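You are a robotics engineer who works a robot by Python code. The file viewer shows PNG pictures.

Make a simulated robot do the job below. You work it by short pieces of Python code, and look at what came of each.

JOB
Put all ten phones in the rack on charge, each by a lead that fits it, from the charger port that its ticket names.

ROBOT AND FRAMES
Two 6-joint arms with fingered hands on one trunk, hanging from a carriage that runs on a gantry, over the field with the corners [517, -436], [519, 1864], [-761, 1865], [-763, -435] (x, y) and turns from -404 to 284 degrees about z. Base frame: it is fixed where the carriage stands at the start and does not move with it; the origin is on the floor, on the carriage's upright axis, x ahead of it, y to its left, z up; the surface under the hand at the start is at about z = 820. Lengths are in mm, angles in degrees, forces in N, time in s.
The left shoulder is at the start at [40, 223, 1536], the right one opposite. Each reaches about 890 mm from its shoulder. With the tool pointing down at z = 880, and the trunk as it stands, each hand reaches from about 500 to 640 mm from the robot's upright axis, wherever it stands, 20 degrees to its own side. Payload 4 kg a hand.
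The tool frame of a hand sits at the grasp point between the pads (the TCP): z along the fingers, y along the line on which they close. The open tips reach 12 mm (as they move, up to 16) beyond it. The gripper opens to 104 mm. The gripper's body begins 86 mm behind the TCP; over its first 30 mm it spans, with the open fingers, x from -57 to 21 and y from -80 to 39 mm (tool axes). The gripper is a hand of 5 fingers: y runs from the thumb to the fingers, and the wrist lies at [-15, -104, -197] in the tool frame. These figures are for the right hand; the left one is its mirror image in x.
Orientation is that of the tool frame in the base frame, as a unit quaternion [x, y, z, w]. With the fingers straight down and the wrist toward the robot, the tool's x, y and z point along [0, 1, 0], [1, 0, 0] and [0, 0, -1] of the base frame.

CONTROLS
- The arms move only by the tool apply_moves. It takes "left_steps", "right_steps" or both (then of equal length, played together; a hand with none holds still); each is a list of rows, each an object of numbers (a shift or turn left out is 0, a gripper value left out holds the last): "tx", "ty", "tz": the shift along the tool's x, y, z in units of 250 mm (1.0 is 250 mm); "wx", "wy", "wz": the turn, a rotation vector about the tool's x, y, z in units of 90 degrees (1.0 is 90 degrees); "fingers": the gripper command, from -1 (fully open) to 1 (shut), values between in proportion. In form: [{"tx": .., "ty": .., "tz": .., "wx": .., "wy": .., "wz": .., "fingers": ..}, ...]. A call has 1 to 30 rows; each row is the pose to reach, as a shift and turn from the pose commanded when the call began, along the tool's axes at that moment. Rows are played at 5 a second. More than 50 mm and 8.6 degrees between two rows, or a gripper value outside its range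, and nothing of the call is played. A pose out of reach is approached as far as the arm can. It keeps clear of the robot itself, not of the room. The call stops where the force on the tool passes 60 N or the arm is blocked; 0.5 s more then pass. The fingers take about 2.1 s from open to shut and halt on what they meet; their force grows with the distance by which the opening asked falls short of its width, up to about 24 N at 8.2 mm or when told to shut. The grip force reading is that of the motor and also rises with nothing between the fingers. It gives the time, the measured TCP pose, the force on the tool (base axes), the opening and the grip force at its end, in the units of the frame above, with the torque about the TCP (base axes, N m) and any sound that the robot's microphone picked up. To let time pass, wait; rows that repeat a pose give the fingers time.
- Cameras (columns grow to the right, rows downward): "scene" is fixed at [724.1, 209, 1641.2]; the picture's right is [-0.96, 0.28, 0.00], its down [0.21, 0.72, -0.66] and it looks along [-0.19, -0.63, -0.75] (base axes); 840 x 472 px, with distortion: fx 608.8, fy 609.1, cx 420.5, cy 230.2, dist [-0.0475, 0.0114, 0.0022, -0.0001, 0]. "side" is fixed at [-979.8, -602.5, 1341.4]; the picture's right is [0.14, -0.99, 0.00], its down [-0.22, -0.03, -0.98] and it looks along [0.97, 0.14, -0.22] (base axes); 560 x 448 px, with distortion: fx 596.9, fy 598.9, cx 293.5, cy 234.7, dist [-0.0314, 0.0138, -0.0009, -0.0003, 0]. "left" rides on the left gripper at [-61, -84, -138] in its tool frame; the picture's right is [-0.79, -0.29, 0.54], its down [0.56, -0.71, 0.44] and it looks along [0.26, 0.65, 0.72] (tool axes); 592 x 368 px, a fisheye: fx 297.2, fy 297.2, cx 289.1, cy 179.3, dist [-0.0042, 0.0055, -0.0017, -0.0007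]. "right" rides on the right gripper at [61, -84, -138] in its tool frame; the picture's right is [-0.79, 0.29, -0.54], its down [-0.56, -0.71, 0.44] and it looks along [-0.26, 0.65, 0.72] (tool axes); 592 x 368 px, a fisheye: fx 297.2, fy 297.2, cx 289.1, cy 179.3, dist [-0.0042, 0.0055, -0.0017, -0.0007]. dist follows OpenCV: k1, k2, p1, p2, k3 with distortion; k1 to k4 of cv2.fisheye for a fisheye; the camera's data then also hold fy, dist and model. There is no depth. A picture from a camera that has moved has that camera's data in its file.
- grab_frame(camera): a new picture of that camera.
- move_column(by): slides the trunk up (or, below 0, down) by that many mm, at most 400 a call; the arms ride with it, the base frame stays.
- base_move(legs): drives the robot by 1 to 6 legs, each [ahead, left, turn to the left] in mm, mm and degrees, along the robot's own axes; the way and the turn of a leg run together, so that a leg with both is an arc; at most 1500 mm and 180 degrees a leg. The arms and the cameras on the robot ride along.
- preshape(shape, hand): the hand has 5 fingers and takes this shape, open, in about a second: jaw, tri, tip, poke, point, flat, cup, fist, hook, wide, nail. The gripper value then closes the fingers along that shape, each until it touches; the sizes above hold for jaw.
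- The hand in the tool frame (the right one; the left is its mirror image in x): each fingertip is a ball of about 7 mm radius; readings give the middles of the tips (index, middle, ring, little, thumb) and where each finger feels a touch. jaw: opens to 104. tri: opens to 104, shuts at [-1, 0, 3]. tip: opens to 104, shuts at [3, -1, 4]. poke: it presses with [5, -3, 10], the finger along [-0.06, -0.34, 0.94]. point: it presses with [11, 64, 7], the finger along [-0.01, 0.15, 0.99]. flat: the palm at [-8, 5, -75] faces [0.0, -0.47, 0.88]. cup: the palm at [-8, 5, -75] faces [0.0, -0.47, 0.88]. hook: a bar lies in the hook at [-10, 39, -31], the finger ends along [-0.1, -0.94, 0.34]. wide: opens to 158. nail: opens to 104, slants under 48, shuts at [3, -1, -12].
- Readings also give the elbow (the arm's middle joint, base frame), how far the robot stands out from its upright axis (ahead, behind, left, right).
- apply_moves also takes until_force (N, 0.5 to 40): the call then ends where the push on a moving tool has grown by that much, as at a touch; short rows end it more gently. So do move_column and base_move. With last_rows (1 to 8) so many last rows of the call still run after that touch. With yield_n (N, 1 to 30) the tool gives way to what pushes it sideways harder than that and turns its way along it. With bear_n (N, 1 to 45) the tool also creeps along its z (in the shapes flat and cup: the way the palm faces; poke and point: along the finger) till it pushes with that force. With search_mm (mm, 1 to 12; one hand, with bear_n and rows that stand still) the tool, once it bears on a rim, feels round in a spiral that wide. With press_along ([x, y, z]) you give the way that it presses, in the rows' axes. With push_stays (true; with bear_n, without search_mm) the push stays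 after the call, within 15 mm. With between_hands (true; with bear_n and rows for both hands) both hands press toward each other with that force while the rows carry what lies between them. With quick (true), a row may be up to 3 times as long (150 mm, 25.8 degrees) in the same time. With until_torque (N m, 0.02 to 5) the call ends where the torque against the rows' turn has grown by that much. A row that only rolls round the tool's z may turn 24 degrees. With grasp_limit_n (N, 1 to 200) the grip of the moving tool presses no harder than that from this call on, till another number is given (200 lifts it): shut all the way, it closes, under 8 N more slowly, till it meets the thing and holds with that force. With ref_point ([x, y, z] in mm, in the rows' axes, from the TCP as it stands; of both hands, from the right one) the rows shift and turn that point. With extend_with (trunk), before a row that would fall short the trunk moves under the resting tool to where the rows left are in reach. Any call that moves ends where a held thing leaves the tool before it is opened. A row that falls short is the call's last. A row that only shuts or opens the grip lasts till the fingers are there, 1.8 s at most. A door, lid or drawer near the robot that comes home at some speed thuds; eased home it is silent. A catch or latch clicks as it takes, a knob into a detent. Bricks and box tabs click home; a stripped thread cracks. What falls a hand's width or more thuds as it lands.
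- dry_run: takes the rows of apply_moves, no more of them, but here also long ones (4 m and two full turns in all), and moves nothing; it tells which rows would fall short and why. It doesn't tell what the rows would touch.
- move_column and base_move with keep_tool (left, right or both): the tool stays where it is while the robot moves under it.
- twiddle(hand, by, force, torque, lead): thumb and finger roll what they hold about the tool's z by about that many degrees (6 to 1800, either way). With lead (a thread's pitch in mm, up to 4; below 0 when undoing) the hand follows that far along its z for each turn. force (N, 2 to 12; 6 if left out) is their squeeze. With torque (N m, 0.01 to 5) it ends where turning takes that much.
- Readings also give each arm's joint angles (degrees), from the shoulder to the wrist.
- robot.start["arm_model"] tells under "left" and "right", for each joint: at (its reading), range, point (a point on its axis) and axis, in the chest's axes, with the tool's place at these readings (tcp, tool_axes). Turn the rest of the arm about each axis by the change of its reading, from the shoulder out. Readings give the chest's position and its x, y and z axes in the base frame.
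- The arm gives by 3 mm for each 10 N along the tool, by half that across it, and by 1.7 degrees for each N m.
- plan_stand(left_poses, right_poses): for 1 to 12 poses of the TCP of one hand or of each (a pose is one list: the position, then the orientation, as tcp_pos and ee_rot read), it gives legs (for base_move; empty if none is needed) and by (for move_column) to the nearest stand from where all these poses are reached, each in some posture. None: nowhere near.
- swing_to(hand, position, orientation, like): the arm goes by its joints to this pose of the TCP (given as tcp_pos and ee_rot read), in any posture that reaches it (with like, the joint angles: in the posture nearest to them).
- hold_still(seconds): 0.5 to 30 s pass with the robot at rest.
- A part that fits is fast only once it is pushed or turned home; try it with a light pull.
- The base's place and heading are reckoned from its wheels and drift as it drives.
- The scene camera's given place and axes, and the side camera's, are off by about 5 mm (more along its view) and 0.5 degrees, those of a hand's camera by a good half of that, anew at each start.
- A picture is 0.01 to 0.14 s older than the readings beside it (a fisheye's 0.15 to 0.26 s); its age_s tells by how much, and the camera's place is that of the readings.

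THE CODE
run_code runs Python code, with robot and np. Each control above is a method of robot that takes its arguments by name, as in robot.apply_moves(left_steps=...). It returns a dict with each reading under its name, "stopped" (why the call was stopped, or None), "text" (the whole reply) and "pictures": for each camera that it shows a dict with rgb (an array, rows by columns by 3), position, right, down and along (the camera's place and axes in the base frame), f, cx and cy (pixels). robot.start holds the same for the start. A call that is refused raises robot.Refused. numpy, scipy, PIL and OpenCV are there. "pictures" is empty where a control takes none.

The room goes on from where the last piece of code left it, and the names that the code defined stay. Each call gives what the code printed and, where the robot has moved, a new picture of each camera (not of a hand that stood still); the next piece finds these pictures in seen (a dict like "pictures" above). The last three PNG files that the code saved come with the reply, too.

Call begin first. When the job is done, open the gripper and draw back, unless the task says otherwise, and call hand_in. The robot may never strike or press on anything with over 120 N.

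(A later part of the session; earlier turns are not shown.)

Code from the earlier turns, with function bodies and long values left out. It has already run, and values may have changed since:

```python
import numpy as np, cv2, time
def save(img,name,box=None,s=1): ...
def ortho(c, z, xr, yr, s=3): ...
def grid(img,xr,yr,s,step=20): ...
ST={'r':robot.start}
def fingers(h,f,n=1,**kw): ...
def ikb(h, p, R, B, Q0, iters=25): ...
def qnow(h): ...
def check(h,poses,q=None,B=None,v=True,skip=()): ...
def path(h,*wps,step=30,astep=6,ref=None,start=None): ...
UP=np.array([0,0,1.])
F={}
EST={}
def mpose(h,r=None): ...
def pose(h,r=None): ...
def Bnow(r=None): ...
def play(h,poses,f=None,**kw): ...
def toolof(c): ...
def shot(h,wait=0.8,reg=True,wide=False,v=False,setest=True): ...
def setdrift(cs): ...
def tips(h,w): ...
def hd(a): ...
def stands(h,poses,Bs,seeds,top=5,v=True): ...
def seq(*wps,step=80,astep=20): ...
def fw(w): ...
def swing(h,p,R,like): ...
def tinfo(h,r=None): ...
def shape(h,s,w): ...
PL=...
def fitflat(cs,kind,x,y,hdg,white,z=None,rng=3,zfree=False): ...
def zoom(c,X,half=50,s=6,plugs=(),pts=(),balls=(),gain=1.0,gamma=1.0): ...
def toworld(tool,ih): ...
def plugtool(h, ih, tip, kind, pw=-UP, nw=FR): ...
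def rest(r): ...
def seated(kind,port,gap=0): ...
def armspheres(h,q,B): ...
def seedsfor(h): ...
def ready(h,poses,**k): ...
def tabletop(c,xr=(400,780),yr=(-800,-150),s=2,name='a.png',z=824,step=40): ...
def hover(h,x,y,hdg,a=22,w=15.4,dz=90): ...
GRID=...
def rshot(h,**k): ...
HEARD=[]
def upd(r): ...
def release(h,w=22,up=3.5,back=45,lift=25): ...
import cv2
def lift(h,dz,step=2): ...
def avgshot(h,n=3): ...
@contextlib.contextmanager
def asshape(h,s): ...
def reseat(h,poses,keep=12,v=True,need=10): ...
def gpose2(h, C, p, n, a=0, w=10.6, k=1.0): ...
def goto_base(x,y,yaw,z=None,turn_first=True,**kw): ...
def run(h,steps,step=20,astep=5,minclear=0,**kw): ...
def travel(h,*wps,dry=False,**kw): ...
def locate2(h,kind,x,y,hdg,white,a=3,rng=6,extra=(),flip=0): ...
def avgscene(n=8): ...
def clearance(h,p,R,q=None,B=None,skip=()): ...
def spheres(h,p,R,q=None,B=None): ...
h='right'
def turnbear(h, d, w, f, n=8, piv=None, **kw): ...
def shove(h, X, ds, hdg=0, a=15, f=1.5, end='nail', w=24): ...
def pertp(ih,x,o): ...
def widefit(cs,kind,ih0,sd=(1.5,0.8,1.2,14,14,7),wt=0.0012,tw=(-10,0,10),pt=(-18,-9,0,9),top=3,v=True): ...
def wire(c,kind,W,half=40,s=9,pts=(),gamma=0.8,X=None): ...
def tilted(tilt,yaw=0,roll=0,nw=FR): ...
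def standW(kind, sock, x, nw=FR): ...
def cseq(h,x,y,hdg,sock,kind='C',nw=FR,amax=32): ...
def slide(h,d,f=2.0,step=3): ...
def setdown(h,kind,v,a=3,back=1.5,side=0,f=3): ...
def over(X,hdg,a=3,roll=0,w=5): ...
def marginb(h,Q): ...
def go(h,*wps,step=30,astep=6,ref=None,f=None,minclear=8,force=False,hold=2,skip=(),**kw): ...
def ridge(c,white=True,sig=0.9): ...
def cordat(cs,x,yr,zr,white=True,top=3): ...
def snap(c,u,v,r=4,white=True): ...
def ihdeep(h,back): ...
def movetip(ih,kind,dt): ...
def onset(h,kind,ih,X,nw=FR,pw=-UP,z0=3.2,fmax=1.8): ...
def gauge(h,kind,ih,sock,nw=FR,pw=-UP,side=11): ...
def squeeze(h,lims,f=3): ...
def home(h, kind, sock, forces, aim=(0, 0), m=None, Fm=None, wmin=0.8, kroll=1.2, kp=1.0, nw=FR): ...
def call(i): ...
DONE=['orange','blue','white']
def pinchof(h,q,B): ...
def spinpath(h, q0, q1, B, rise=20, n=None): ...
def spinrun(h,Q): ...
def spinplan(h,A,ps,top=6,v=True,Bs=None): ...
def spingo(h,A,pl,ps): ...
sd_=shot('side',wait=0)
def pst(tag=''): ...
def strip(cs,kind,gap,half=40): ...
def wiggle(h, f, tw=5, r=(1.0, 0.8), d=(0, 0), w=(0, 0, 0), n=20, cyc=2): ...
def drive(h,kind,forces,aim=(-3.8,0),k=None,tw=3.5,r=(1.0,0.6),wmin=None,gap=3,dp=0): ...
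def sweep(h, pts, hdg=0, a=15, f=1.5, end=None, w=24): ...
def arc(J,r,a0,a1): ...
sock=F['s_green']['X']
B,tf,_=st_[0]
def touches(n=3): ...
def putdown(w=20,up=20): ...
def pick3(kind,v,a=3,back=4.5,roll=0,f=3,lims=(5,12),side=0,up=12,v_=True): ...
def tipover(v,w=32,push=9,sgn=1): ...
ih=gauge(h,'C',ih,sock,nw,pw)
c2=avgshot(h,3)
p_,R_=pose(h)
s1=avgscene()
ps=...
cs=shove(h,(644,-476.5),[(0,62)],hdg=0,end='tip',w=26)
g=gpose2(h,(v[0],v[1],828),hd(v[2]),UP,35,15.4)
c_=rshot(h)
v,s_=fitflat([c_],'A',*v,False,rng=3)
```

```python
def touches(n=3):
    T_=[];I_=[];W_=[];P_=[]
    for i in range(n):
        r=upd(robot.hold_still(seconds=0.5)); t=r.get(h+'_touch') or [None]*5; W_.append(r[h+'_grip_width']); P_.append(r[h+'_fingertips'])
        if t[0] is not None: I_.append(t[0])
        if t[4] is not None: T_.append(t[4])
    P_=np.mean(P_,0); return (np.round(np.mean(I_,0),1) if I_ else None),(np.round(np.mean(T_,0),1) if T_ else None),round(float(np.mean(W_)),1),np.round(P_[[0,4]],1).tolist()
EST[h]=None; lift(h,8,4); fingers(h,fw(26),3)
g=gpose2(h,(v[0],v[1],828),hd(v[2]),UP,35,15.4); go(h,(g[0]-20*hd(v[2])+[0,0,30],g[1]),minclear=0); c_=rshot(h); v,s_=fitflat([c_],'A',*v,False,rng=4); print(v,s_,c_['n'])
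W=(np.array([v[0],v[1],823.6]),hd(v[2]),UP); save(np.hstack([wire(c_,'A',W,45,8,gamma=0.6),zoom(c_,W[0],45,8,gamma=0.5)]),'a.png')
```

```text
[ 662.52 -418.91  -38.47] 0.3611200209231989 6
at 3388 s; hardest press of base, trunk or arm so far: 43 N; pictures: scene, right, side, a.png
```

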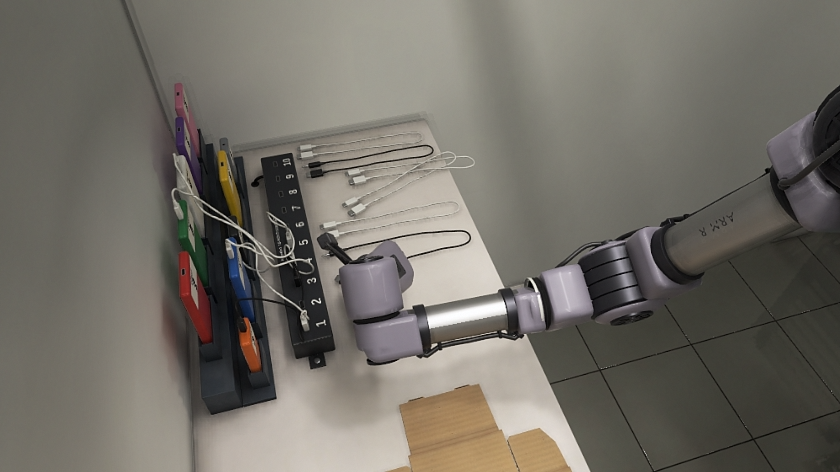

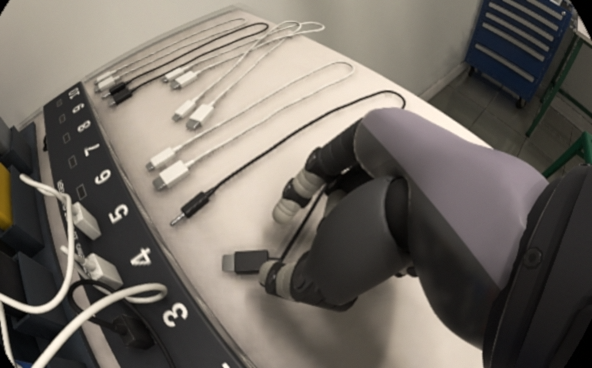

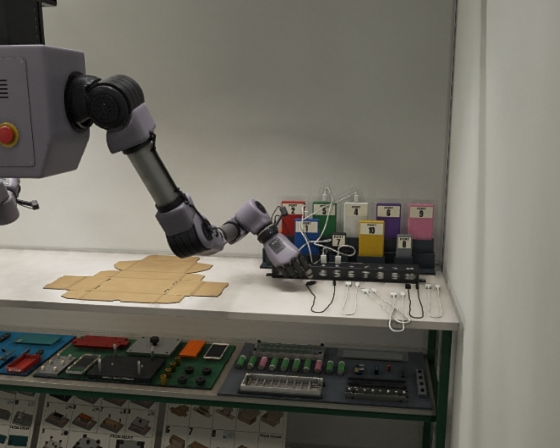

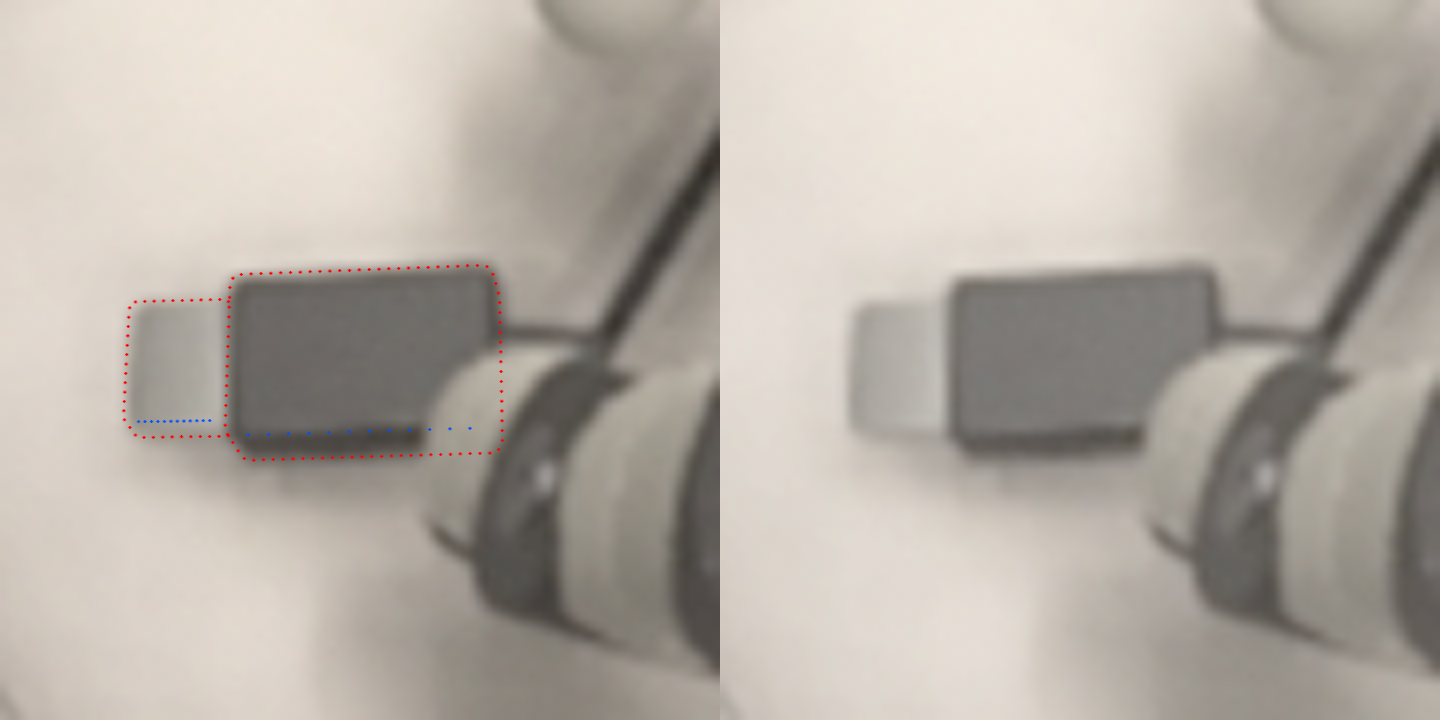

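```python
lift(h,15,8); shape(h,'nail',25)
v,c_=locate2(h,'A',*v,False,rng=3)
ih,cs=pick3('A',v,a=3,back=2,roll=-1,f=5,lims=(5,9))
if ih is not None:
    CORN=np.array([704.4,-293.0,861.6]); hg=-38
    def flatat(X,hg): return plugtool(h,ih,np.array(X,float)+hd(hg)*(PL['A']['L']/2+PL['A']['l']),'A',hd(hg),UP)
    X=CORN+hd(hg)*7+[0,0,3.6]; p_,R_=pose(h)
    ws=[(p_+[-15,5,45],R_),flatat(X+[-50,-10,30],hg),flatat(X-hd(hg)*22+[0,0,12],hg)]; print(check(h,path(h,*ws,flatat(X,hg)),v=False))
    go(h,*ws,step=12,minclear=-3); c_=avgshot(h); print(c_['n'],*touches(1))
    save(np.hstack([wire(c_,'A',toworld(toolof(c_),ih),70,5,[CORN],0.5),grid(ortho(c_,861.6,(680,750),(-335,-265),10),(680,750),(-335,-265),10,10)]),'a.png')
```

```text
flat [ 661.99 -418.31  -39.16] 0.321 n 3
roll -1 f 5 down True True | [  4.8   6.  -10.7] [  2.1  -9.8 -12.6] 10.3 [[6.6, 10.5, -12.0], [0.3, -15.0, -12.6]]
{'n': 9, 'bad': (4, 7), 'margin': 0, 'jump': 13, 'clear': (13.2, 'charger', 10, 8), 'q': array([  37.,   11.,    0.,   46.,  -21., -107.,  132.])}
Traceback (most recent call last):
  File "code373", line 9, in <module>
    go(h,*ws,step=12,minclear=-3); c_=avgshot(h); print(c_['n'],*touches(1))
    ~~^^^^^^^^^^^^^^^^^^^^^^^^^^^
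  File "code295", line 10, in go
    if not force and (o['bad'] or o['clear'][0]<min(minclear,c0-0.5) or o['jump']>45): raise RuntimeError('path refused %s'%o)
                                                                                       ^^^^^^^^^^^^^^^^^^^^^^^^^^^^^^^^^^^^^^^
RuntimeError: path refused {'n': 17, 'bad': (9, 2), 'margin': 0, 'jump': 8, 'clear': (7.4, 'charger', 9, 0), 'q': array([  32.,   11.,    0.,   57.,  -21., -113.,  131.])}
at 3409 s; hardest press of base, trunk or arm so far: 43 N; pictures: scene, right, side
```

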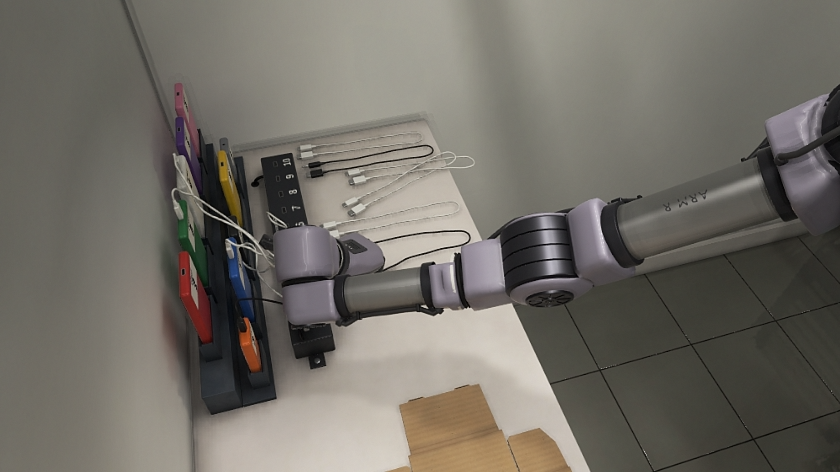

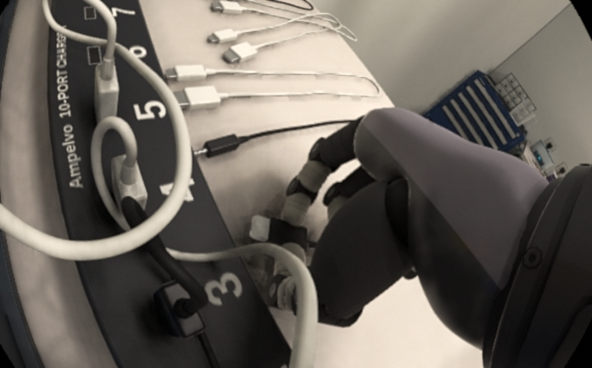

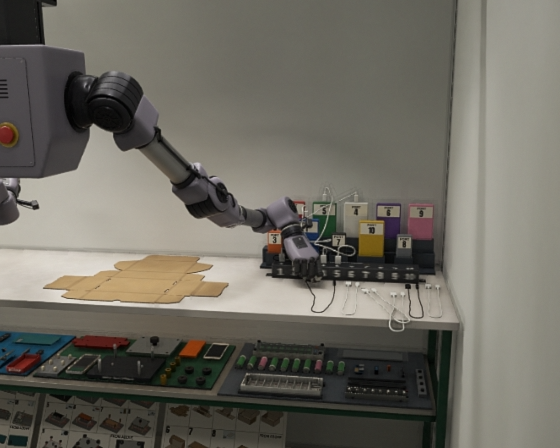

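```python
p_,R_=pose(h); go(h,(p_+[-60,0,3],R_),step=8,minclear=-14); c_=rshot(h)
hg=-35; X=CORN+hd(hg)*7+[0,0,3.6]; p_,R_=pose(h); g=flatat(X,hg); print(np.round(spheres(h,*g)[0][[3,4]]),clearance(h,*g),F['s_orange']['X'])
with asshape(h,'tip'): g2=gpose2(h,X,hd(hg),UP,45,15.4)
ws=[(p_+[0,40,45],R_),flatat(X+[-80,0,30],hg),flatat(X-hd(hg)*22+[0,0,12],hg),g,(g[0]+[-30,20,30],g[1]),(g2[0]+[-30,20,30],g2[1]),g2]
st_=travel(h,*ws,dry=True)
```

```text
[[ 765. -207. 1051.]
 [ 812. -277. 1007.]] (14.0, 'charger', 10) [ 820.7  -287.39  939.29]
  stand [ 200.  180. 1390.  -10.] poses 6 score 11 [ 49   0  16 -31 -89 136]
  stand [ 200.  180. 1390.    0.] poses 1 score 14 [ 42  10  27 -22 -93 135]
Traceback (most recent call last):
  File "code374", line 5, in <module>
    st_=travel(h,*ws,dry=True)
  File "code157", line 32, in travel
    steps,q,B=plan(h,seq(pose(h),*wps,step=60,astep=15),qnow(h),Bnow())
              ~~~~^^^^^^^^^^^^^^^^^^^^^^^^^^^^^^^^^^^^^^^^^^^^^^^^^^^^^
  File "code157", line 22, in plan
    if not hit: raise RuntimeError('plan stuck, %d left, q %s'%(n,np.round(q)))
                ^^^^^^^^^^^^^^^^^^^^^^^^^^^^^^^^^^^^^^^^^^^^^^^^^^^^^^^^^^^^^^^
RuntimeError: plan stuck, 5 left, q [ 42.  10.   0.  27. -22. -93. 135.]
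at 3412 s; hardest press of base, trunk or arm so far: 43 N; pictures: scene, right, side
```

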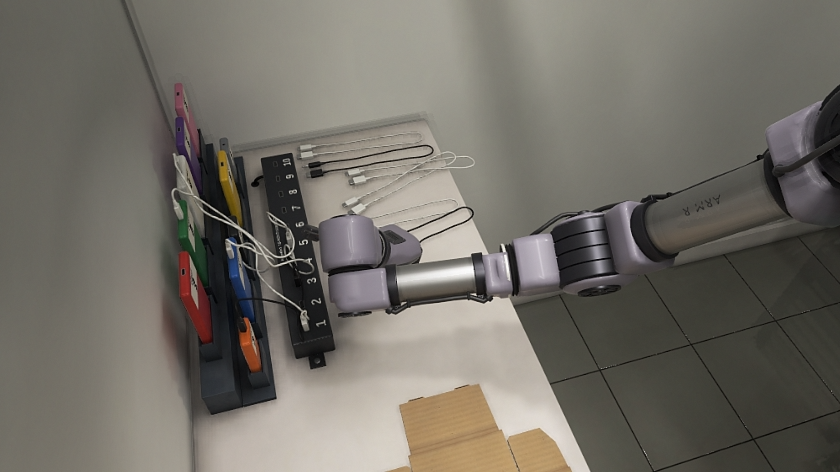

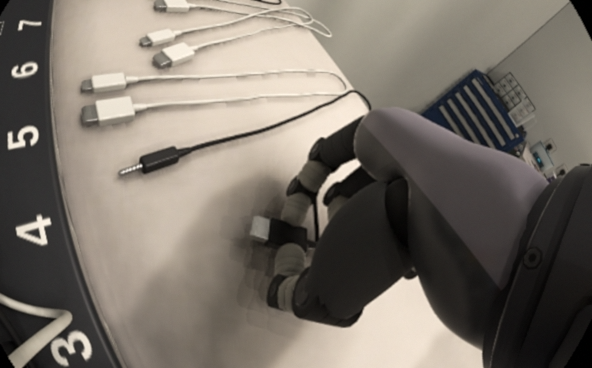

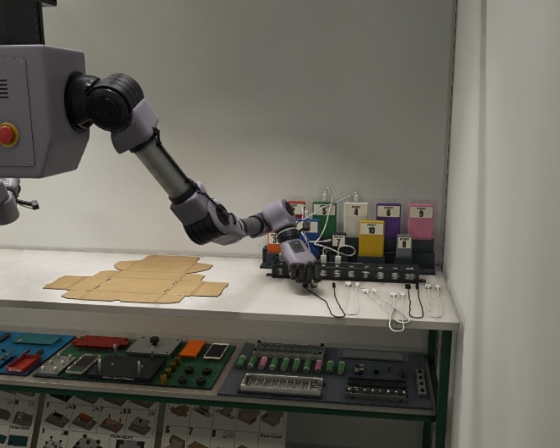

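```python
X=np.array([610,-400,823.6]); g=flatat(X,10); go(h,(g[0]+[0,0,14],g[1]),(g[0]+[0,0,4],g[1]),step=8,minclear=-5)
X=putdown(25); v,c_=locate2(h,'A',X[0]+2,X[1],10,False,rng=5)
ih,cs=pick3('A',v,a=3,back=5.5,roll=-1,f=5,lims=(5,12))
if ih is not None:
    print(ih); save(np.hstack([wire(k,'A',toworld(toolof(k),ih),45,6,gamma=0.6) for k in cs]),'a.png')
    port=sock=F['p7']['X']; pw,nw=tilted(15); T=lambda d:plugtool(h,ih,port+np.array(d,float),'A',pw,nw)
    def Tat(X): return plugtool(h,ih,np.array(X,float),'A',pw,nw)
    p_,R_=pose(h); up_=(p_+[-20,-20,200],R_)
    for z_ in (1230,1290):
        out=stands(h,seq(Tat((520,-330,z_)),Tat((580,-350,z_-70))),GRID[h],seedsfor(h),top=2)
    out=stands(h,seq(T([-80,20,90]),T([0,0,0]),plugtool(h,ih,port+[-7,0,-8],'A',*tilted(22)),T([-70,0,50])),GRID[h],seedsfor(h),top=3)
```

```text
flat [ 611.35 -400.65    8.42] 0.338 n 7
roll -1 f 5 down True True | [ 3.9  6.3 -9.8] [  1.1 -10.  -13.1] 10.5 [[7.4, 9.3, -12.2], [-0.5, -14.8, -14.9]]
(array([ 5.52, -3.74, -9.77]), array([ 0.98, -0.21,  0.06]), array([ 0.06,  0.01, -1.  ]))
57 [ -50.   80. 1440.    0.] margin 57 clear 295 q5 42 [  7  53  87 -54  42  37] [ 21  39  63 -63  54  26]
57 [ -50.   80. 1440.    0.] margin 57 clear 295 q5 42 [  7  53  87 -54  42  37] [ 21  39  63 -63  54  26]
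56 [ -50.   80. 1490.    0.] margin 56 clear 291 q5 42 [  8  54  88 -54  42  39] [ 21  40  64 -63  54  27]
56 [ -50.   80. 1490.    0.] margin 56 clear 291 q5 42 [  8  54  88 -54  42  39] [ 21  40  64 -63  54  27]
44 [ 200. -220. 1390.    0.] margin 44 clear 91 q5 40 [-16  31  86 -46  40  -1] [-11  29  74 -45  47  -6]
44 [ 200. -220. 1390.    0.] margin 44 clear 92 q5 40 [-16  31  86 -46  40  -1] [-11  29  74 -45  47  -6]
44 [ 200. -220. 1390.    0.] margin 44 clear 92 q5 40 [-16  31  86 -46  40  -1] [-11  29  74 -45  47  -6]
at 3437 s; hardest press of base, trunk or arm so far: 43 N; pictures: scene, right, side, a.png
```

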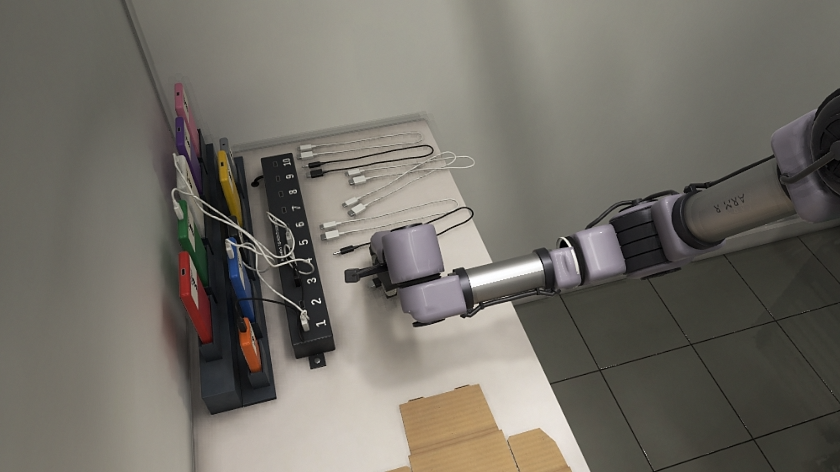

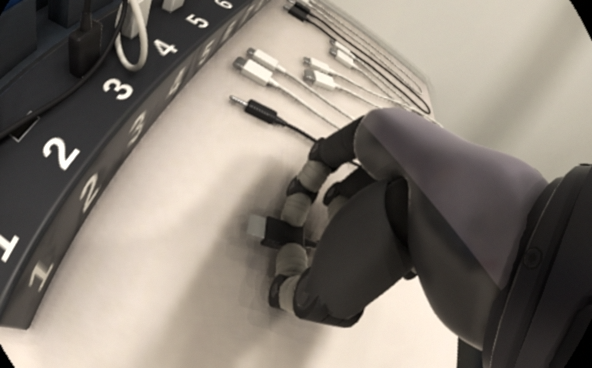

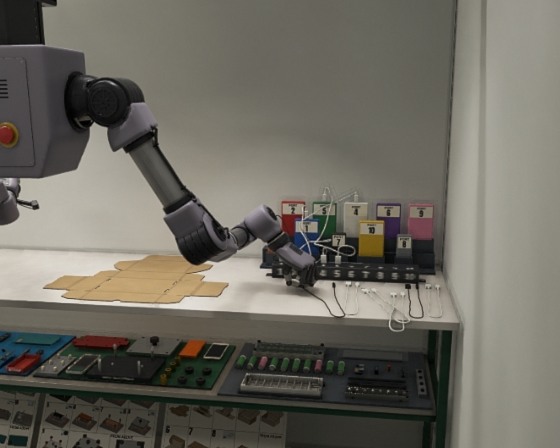

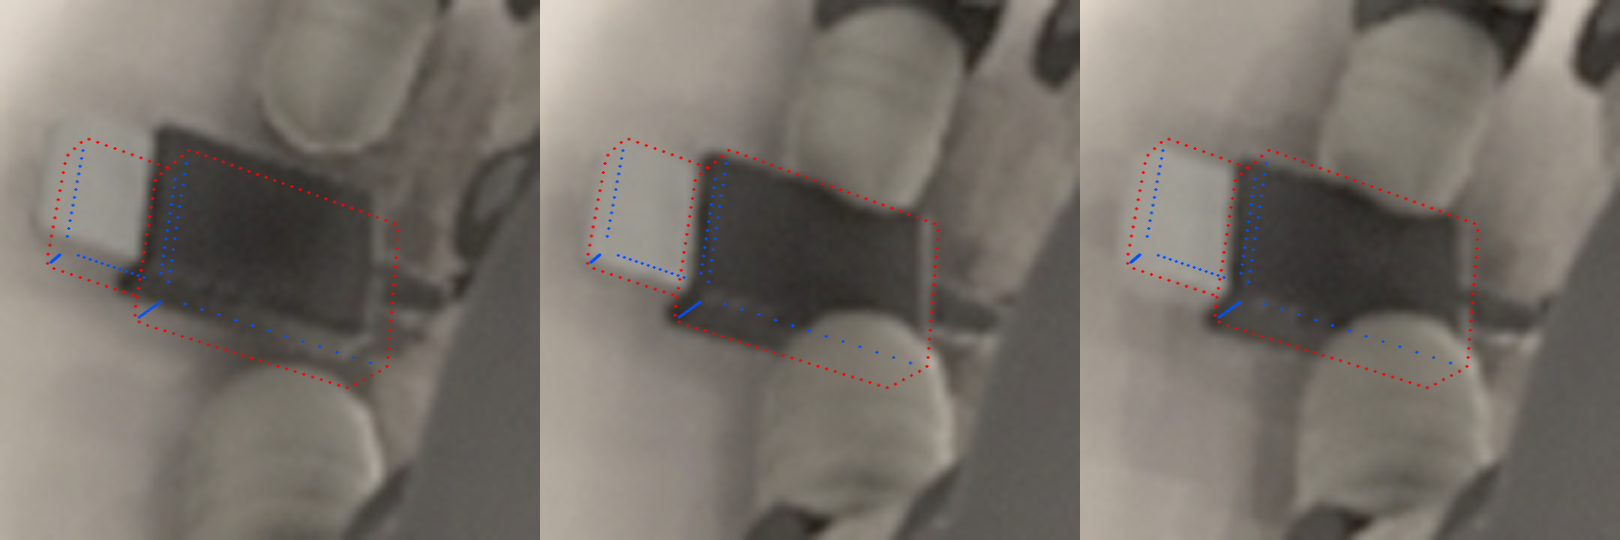

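```python
ih=widefit([cs[2]],'A',(ih[0]+[1.6,-0.4,0.3],ih[1],ih[2]),sd=(1.2,0.8,0.8,8,5,5),pt=(-4,3),tw=(-8,0,8)); print(ih); save(wire(cs[2],'A',toworld(toolof(cs[2]),ih),45,6,gamma=0.6),'a.png')
p_,R_=pose(h); A_=(np.array([560,-400,1000.]),R_)
try: st_=travel(h,(p_+[-10,0,60],R_),A_,dry=True)
except Exception as e: print(e)
ps=seq(Tat((540,-370,1080)),Tat((500,-315,1290)),Tat((560,-335,1190)))
run(h,st_,minclear=-5); A_=pose(h); pl=spinplan(h,A_,ps)
if pl is not None and pl[0]>8:
    c_=spingo(h,A_,pl,ps); go(h,Tat((500,-315,1290)),step=15); upd(robot.hold_still(seconds=4)); s1=avgscene(); sd_=shot('side',wait=0)
    save(np.hstack([cv2.resize(s1['rgb'][100:420,300:620],(800,800),interpolation=cv2.INTER_CUBIC),cv2.resize(sd_['rgb'][60:340,180:460],(800,800),interpolation=cv2.INTER_CUBIC)]),'b.png')
```

```text
wide [(0.22, [-0.6, 0.1, -0.4, -0.2, 4.2, 1.0]), (0.22, [-0.5, 0.2, -0.2, -0.5, 4.0, 1.1])]
(array([ 6.48, -4.18, -8.84]), array([ 0.96, -0.23,  0.13]), array([ 0.13, -0.01, -0.99]))
  stand [ 200.  180. 1490.   10.] poses 5 score 32 [-34  57 103  16 -82 128]
stands 5297 [37, 37, 37]
24.5 [ 170.  180. 1490.   -8.] [ 150.  180. 1490.  -20.] (37, 27, 37, 34, 154) [  7  21  84 -18 -81  83] [-12  50  64 -31  65  -1]
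24.2 [ 160.  180. 1490.  -14.] [ 150.  180. 1490.  -20.] (37, 22, 37, 23, 154) [ 16  12  76 -26 -76  79] [  4  42  57 -49  72   6]
Traceback (most recent call last):
  File "code376", line 8, in <module>
    c_=spingo(h,A_,pl,ps); go(h,Tat((500,-315,1290)),step=15); upd(robot.hold_still(seconds=4)); s1=avgscene(); sd_=shot('side',wait=0)
  File "code336", line 28, in spingo
    spinrun(h,Q)
    ~~~~~~~^^^^^
  File "code334", line 25, in spinrun
    rows(Q[:i]); swing(h,*armspheres(h,Q[j],B),Q[j]); rows(Q[j+1:])
                 ~~~~~^^^^^^^^^^^^^^^^^^^^^^^^^^^^^^
  File "code21", line 6, in swing
    pb=DR['R'].T@(np.array(p)-DR['t']); r=upd(robot.swing_to(hand=h,position=[float(x) for x in pb],orientation=quat(DR['R'].T@R),like=[float(x) for x in like])); EST[h]=None
                                              ~~~~~~~~~~~~~~^^^^^^^^^^^^^^^^^^^^^^^^^^^^^^^^^^^^^^^^^^^^^^^^^^^^^^^^^^^^^^^^^^^^^^^^^^^^^^^^^^^^^^^^^^^^^^^^^^^^
Refused: it found no way there; nothing moved
at 3454 s; hardest press of base, trunk or arm so far: 43 N; pictures: scene, right, left, side, a.png
```

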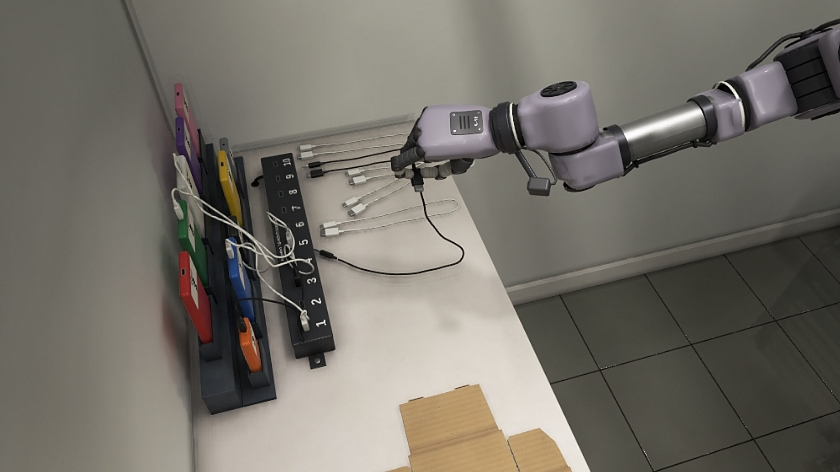

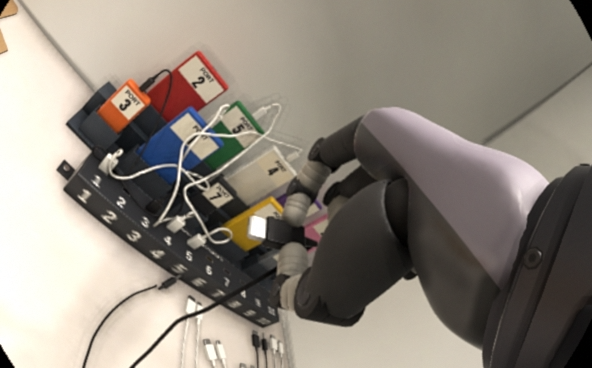

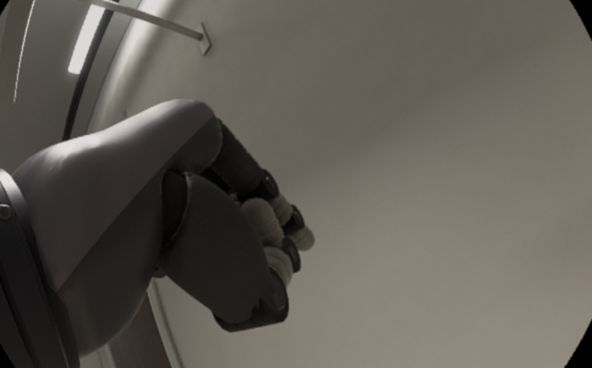

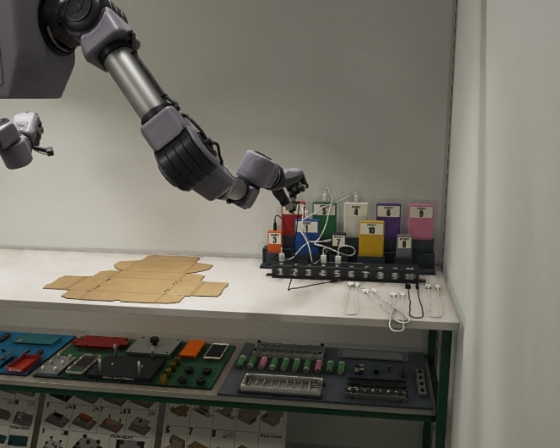

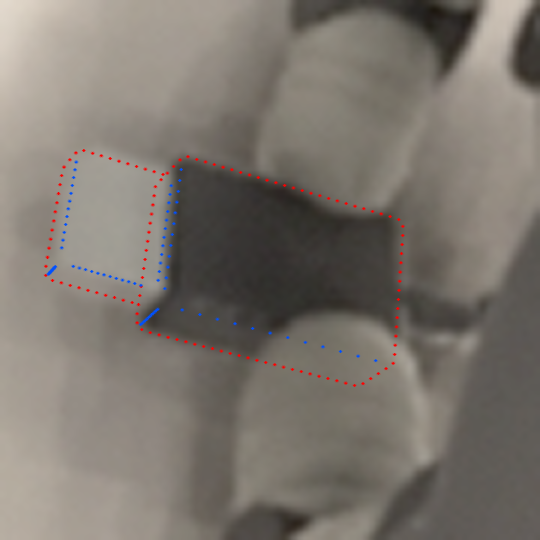

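```python
def spinrun(h,Q):
    B=Bnow(); EST[h]=None; far=np.abs(Q[:,5])>=19
    def rows(Qs):
        if len(Qs)==0: return
        ps=seq(mpose(h),*[armspheres(h,q,B) for q in Qs],step=25,astep=6)[1:]; r=play(h,ps+[ps[-1]]*2); EST[h]=None
        if r['stopped'] or np.abs(qnow(h)-Qs[-1]).max()>14: raise RuntimeError('spin off %s %s %s'%(r['stopped'],np.round(qnow(h)),np.round(Qs[-1])))
    if far.all(): rows(Q); return
    i=np.argmin(far); j0=min(len(far)-np.argmin(far[::-1]),len(Q)-1); rows(Q[:i])
    for j in sorted({min(len(Q)-1,j0+k) for k in (0,2,4,7,11,30)}):
        try: swing(h,*armspheres(h,Q[j],B),Q[j]); break
        except robot.Refused as e: print(' swing refused',j,np.round(Q[j]))
    else: raise RuntimeError('no swing')
    rows(Q[j+1:])
print(np.round(qnow(h)),Bnow()); qb,E=ikb(h,*ps[0],Bnow(),pl[3][-1],40); Q,m,cl=spinpath(h,qnow(h),qb[0],Bnow()); print(m,cl,np.round(Q[[0,len(Q)//2,-1]]))
spinrun(h,Q); B=pl[2]; goto_base(B[0],B[1],B[3],B[2],True,keep_tool=h); EST[h]=None
go(h,Tat((500,-315,1290)),step=15); upd(robot.hold_still(seconds=4)); s1=avgscene(); sd_=shot('side',wait=0); tinfo(h)
save(np.hstack([cv2.resize(s1['rgb'][100:420,300:620],(800,800),interpolation=cv2.INTER_CUBIC),cv2.resize(sd_['rgb'][60:340,180:460],(800,800),interpolation=cv2.INTER_CUBIC)]),'b.png')
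```

```text
[-21.  40.   0.  97. -26. -19.  50.] [ 169.92  180.28 1490.1    -8.51]
39.435537773451514 179.9968185990148 [[-22.  42.   0.  97. -27. -15.  48.]
 [-25.  60.   0.  87. -30.  26.  24.]
 [-10.  49.   0.  64. -33.  66.   0.]]
 swing refused 9 [-26.  59.   0.  89. -30.  22.  26.]
 swing refused 11 [-24.  60.   0.  86. -30.  30.  22.]
 swing refused 13 [-22.  58.   0.  82. -31.  38.  17.]
 swing refused 16 [-17.  55.   0.  75. -32.  50.  10.]
 swing refused 20 [-10.  49.   0.  64. -33.  66.   0.]
Traceback (most recent call last):
  File "code377", line 15, in <module>
    spinrun(h,Q); B=pl[2]; goto_base(B[0],B[1],B[3],B[2],True,keep_tool=h); EST[h]=None
    ~~~~~~~^^^^^
  File "code377", line 12, in spinrun
    else: raise RuntimeError('no swing')
          ^^^^^^^^^^^^^^^^^^^^^^^^^^^^^^
RuntimeError: no swing
at 3457 s; hardest press of base, trunk or arm so far: 43 N; pictures: scene, side
```

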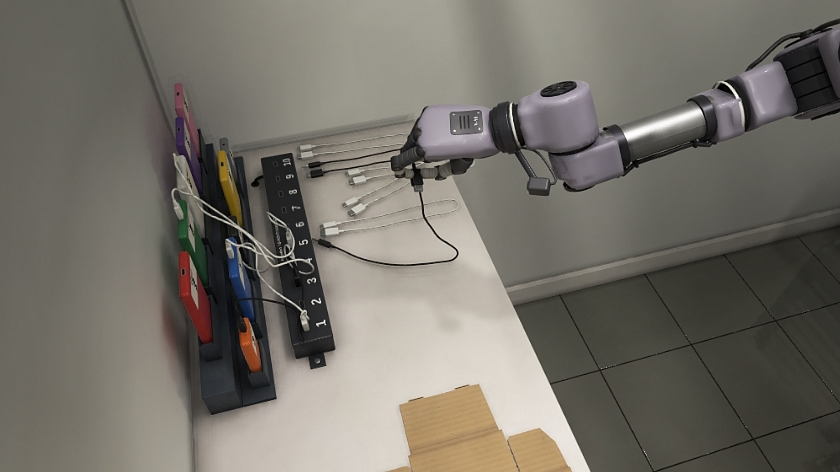

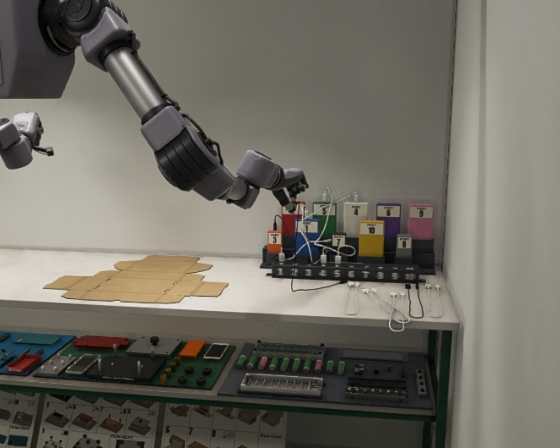

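```python
B=Bnow(); j=int(np.argmax(Q[:,5]>24)); ps_=seq(mpose(h),*[armspheres(h,q,B) for q in Q[1:j+1:2]],step=40,astep=8.4)[1:]
r=play(h,ps_+[ps_[-1]]*2); EST[h]=None; print(r['stopped'],np.round(qnow(h)),np.round(Q[j]),rest(r))
```

```text
None [-27.  60.   0.  89. -28.  21.  26.] [-25.  60.   0.  87. -30.  26.  24.] ['hardest press of base, trunk or arm so far: 43 N', 'stops so far: 1']
at 3460 s; hardest press of base, trunk or arm so far: 43 N; pictures: scene, right, side
```

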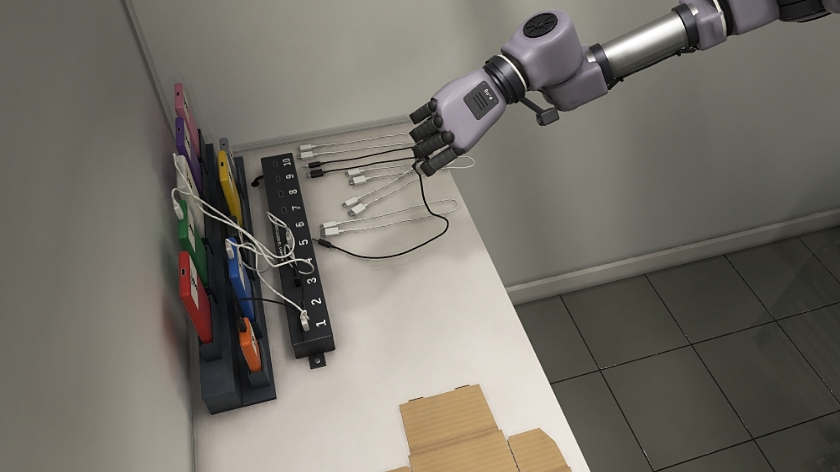

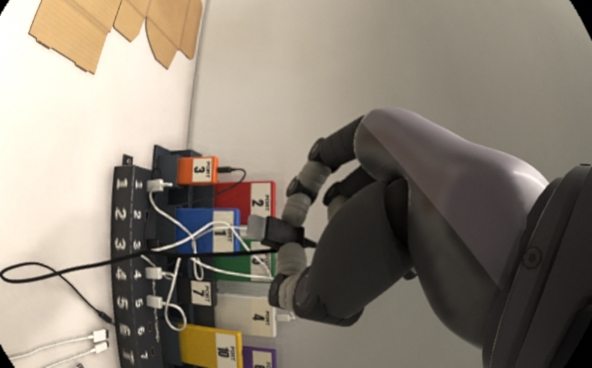

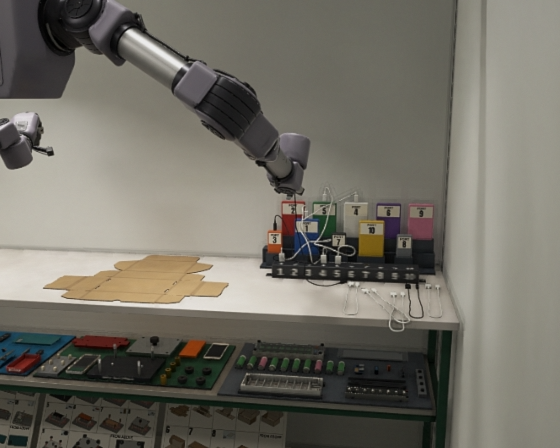

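```python
def spinrun(h,Q):
    B=Bnow(); EST[h]=None; far=np.abs(Q[:,5])>=19
    def rows(Qs,astep=6,tol=14):
        if len(Qs)==0: return
        ps=seq(mpose(h),*[armspheres(h,q,B) for q in Qs],step=40,astep=astep)[1:]; r=play(h,ps+[ps[-1]]*2); EST[h]=None
        if r['stopped'] or np.abs(qnow(h)-Qs[-1]).max()>tol: raise RuntimeError('spin off %s %s %s'%(r['stopped'],np.round(qnow(h)),np.round(Qs[-1])))
    if far.all(): rows(Q); return
    i=np.argmin(far); j=min(len(far)-np.argmin(far[::-1])+1,len(Q)-1); rows(Q[:i]); rows(Q[i+1:j+1:2],8.4,22); rows(Q[j+1:])
spinrun(h,Q[j+1:]); B=pl[2]; goto_base(B[0],B[1],B[3],B[2],True,keep_tool=h); EST[h]=None
go(h,Tat((580,-420,1200)),Tat((560,-400,1290)),Tat((500,-315,1290)),step=12); upd(robot.hold_still(seconds=4)); s1=avgscene(); sd_=shot('side',wait=0); tinfo(h)
save(np.hstack([cv2.resize(s1['rgb'][100:420,300:620],(800,800),interpolation=cv2.INTER_CUBIC),cv2.resize(sd_['rgb'][60:340,180:460],(800,800),interpolation=cv2.INTER_CUBIC)]),'b.png')
```

```text
r w 10.1 g 12.1 F [-0.17, -0.08, -0.19] I [7.4, 9.3, -12.2] T [-0.1, -13.6, -12.9] touch [[4.8, 6.1, -11.7], None, None, None, [0.8, -9.1, -13.2]] []
at 3476 s; hardest press of base, trunk or arm so far: 43 N; pictures: scene, right, left, side, b.png
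```

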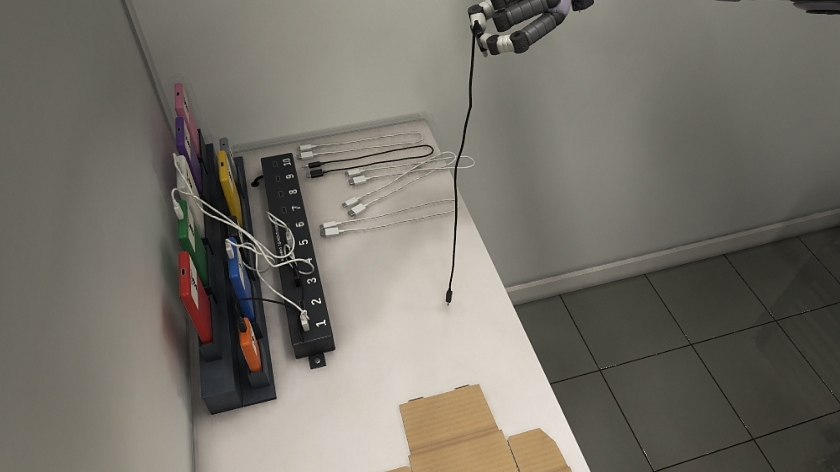

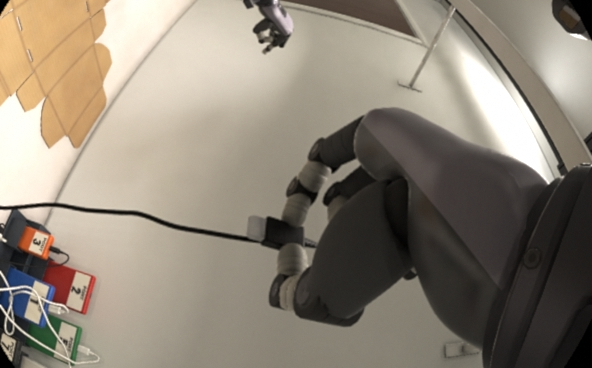

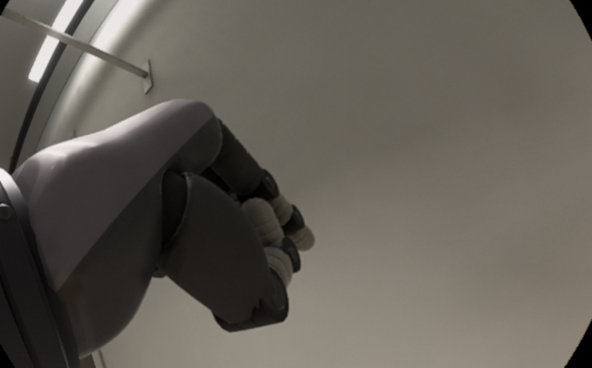

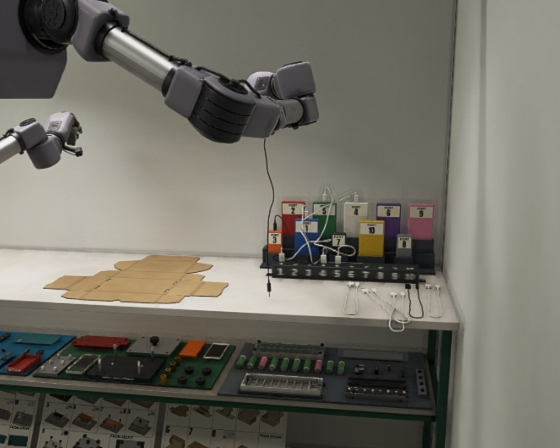

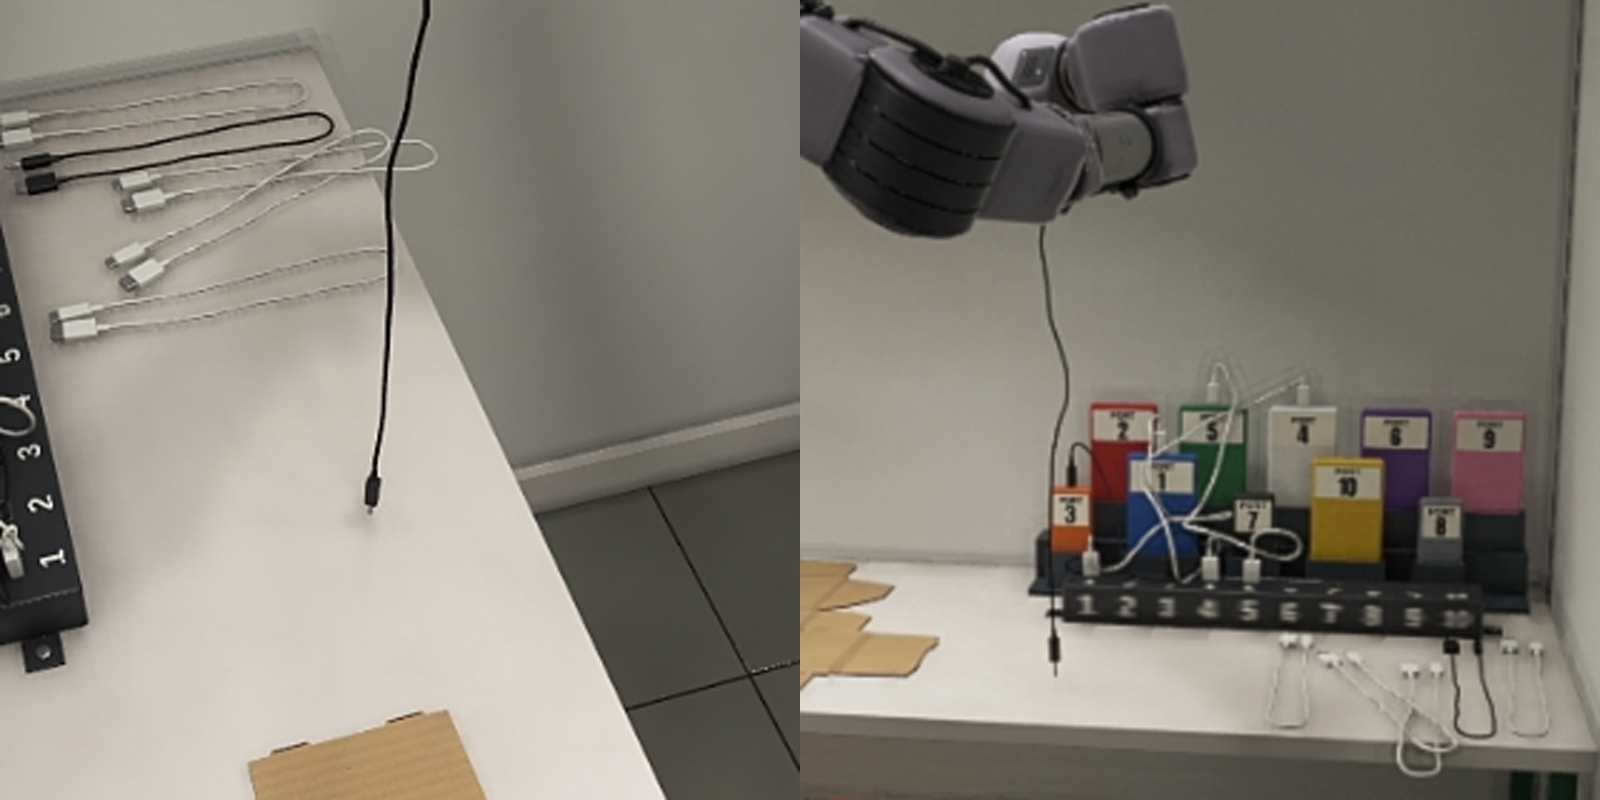

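```python
ws=[Tat((515,-318,1270)),Tat((560,-335,1225)),Tat((610,-390,1140)),Tat((650,-490,1030)),T([-60,10,95])]
st_=travel(h,*ws,dry=True); run(h,st_,step=12)
ps=seq(T([-60,10,95]),T([0,0,0]),plugtool(h,ih,port+[-7,0,-8],'A',*tilted(22)),T([-70,0,50])); reseat(h,ps,keep=18,need=18); EST[h]=None
c_=rshot(h,wide=True); print(c_['n'])
if c_['n']>=5: setdrift([c_])
go(h,T([-30,0,75]),T([-4,-4,45]),T([-3,-3,14]),step=12,minclear=-8); c1=avgshot(h); s1=avgscene(); print(c1['n'],*touches(2))
ih_=widefit([c1],'A',ih,sd=(1,0.8,1,7,5,5),pt=(-4,4),tw=(-6,0,6)); print(ih_)
save(np.hstack([zoom(s1,port+[0,0,20],50,6,pts=[port],gamma=0.7),wire(c1,'A',toworld(toolof(c1),ih),50,6,[port],0.55),wire(c1,'A',toworld(toolof(c1),ih_),50,6,[port],0.55)]),'a.png')
```

```text
stand [ 100.  -70. 1340.  -10.] poses 10 score 12 [ 34  28  33 -70  70   9]
reseat 28 [ 200. -120. 1340.  -10.] way 30 [  6  35  71 -61  57  19] [  6  32  63 -59  61  11]
33
drift yaw -0.14 at work [-0.46  1.13  0.  ]
7 [  5.4   5.9 -12.4] [  0.2  -9.3 -12. ] 8.8 [[7.4, 9.3, -12.2], [-0.3, -13.6, -13.2]]
 wide [(0.314, [-0.9, 0.4, 0.4, -2.1, 5.9, 0.7]), (0.313, [-1.0, 0.2, -0.1, -2.3, 6.0, 0.7])]
(array([ 5.5 , -4.45, -8.94]), array([ 0.94, -0.24,  0.23]), array([ 0.22, -0.07, -0.97]))
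at 3504 s; hardest press of base, trunk or arm so far: 43 N; pictures: scene, right, left, side, a.png
```

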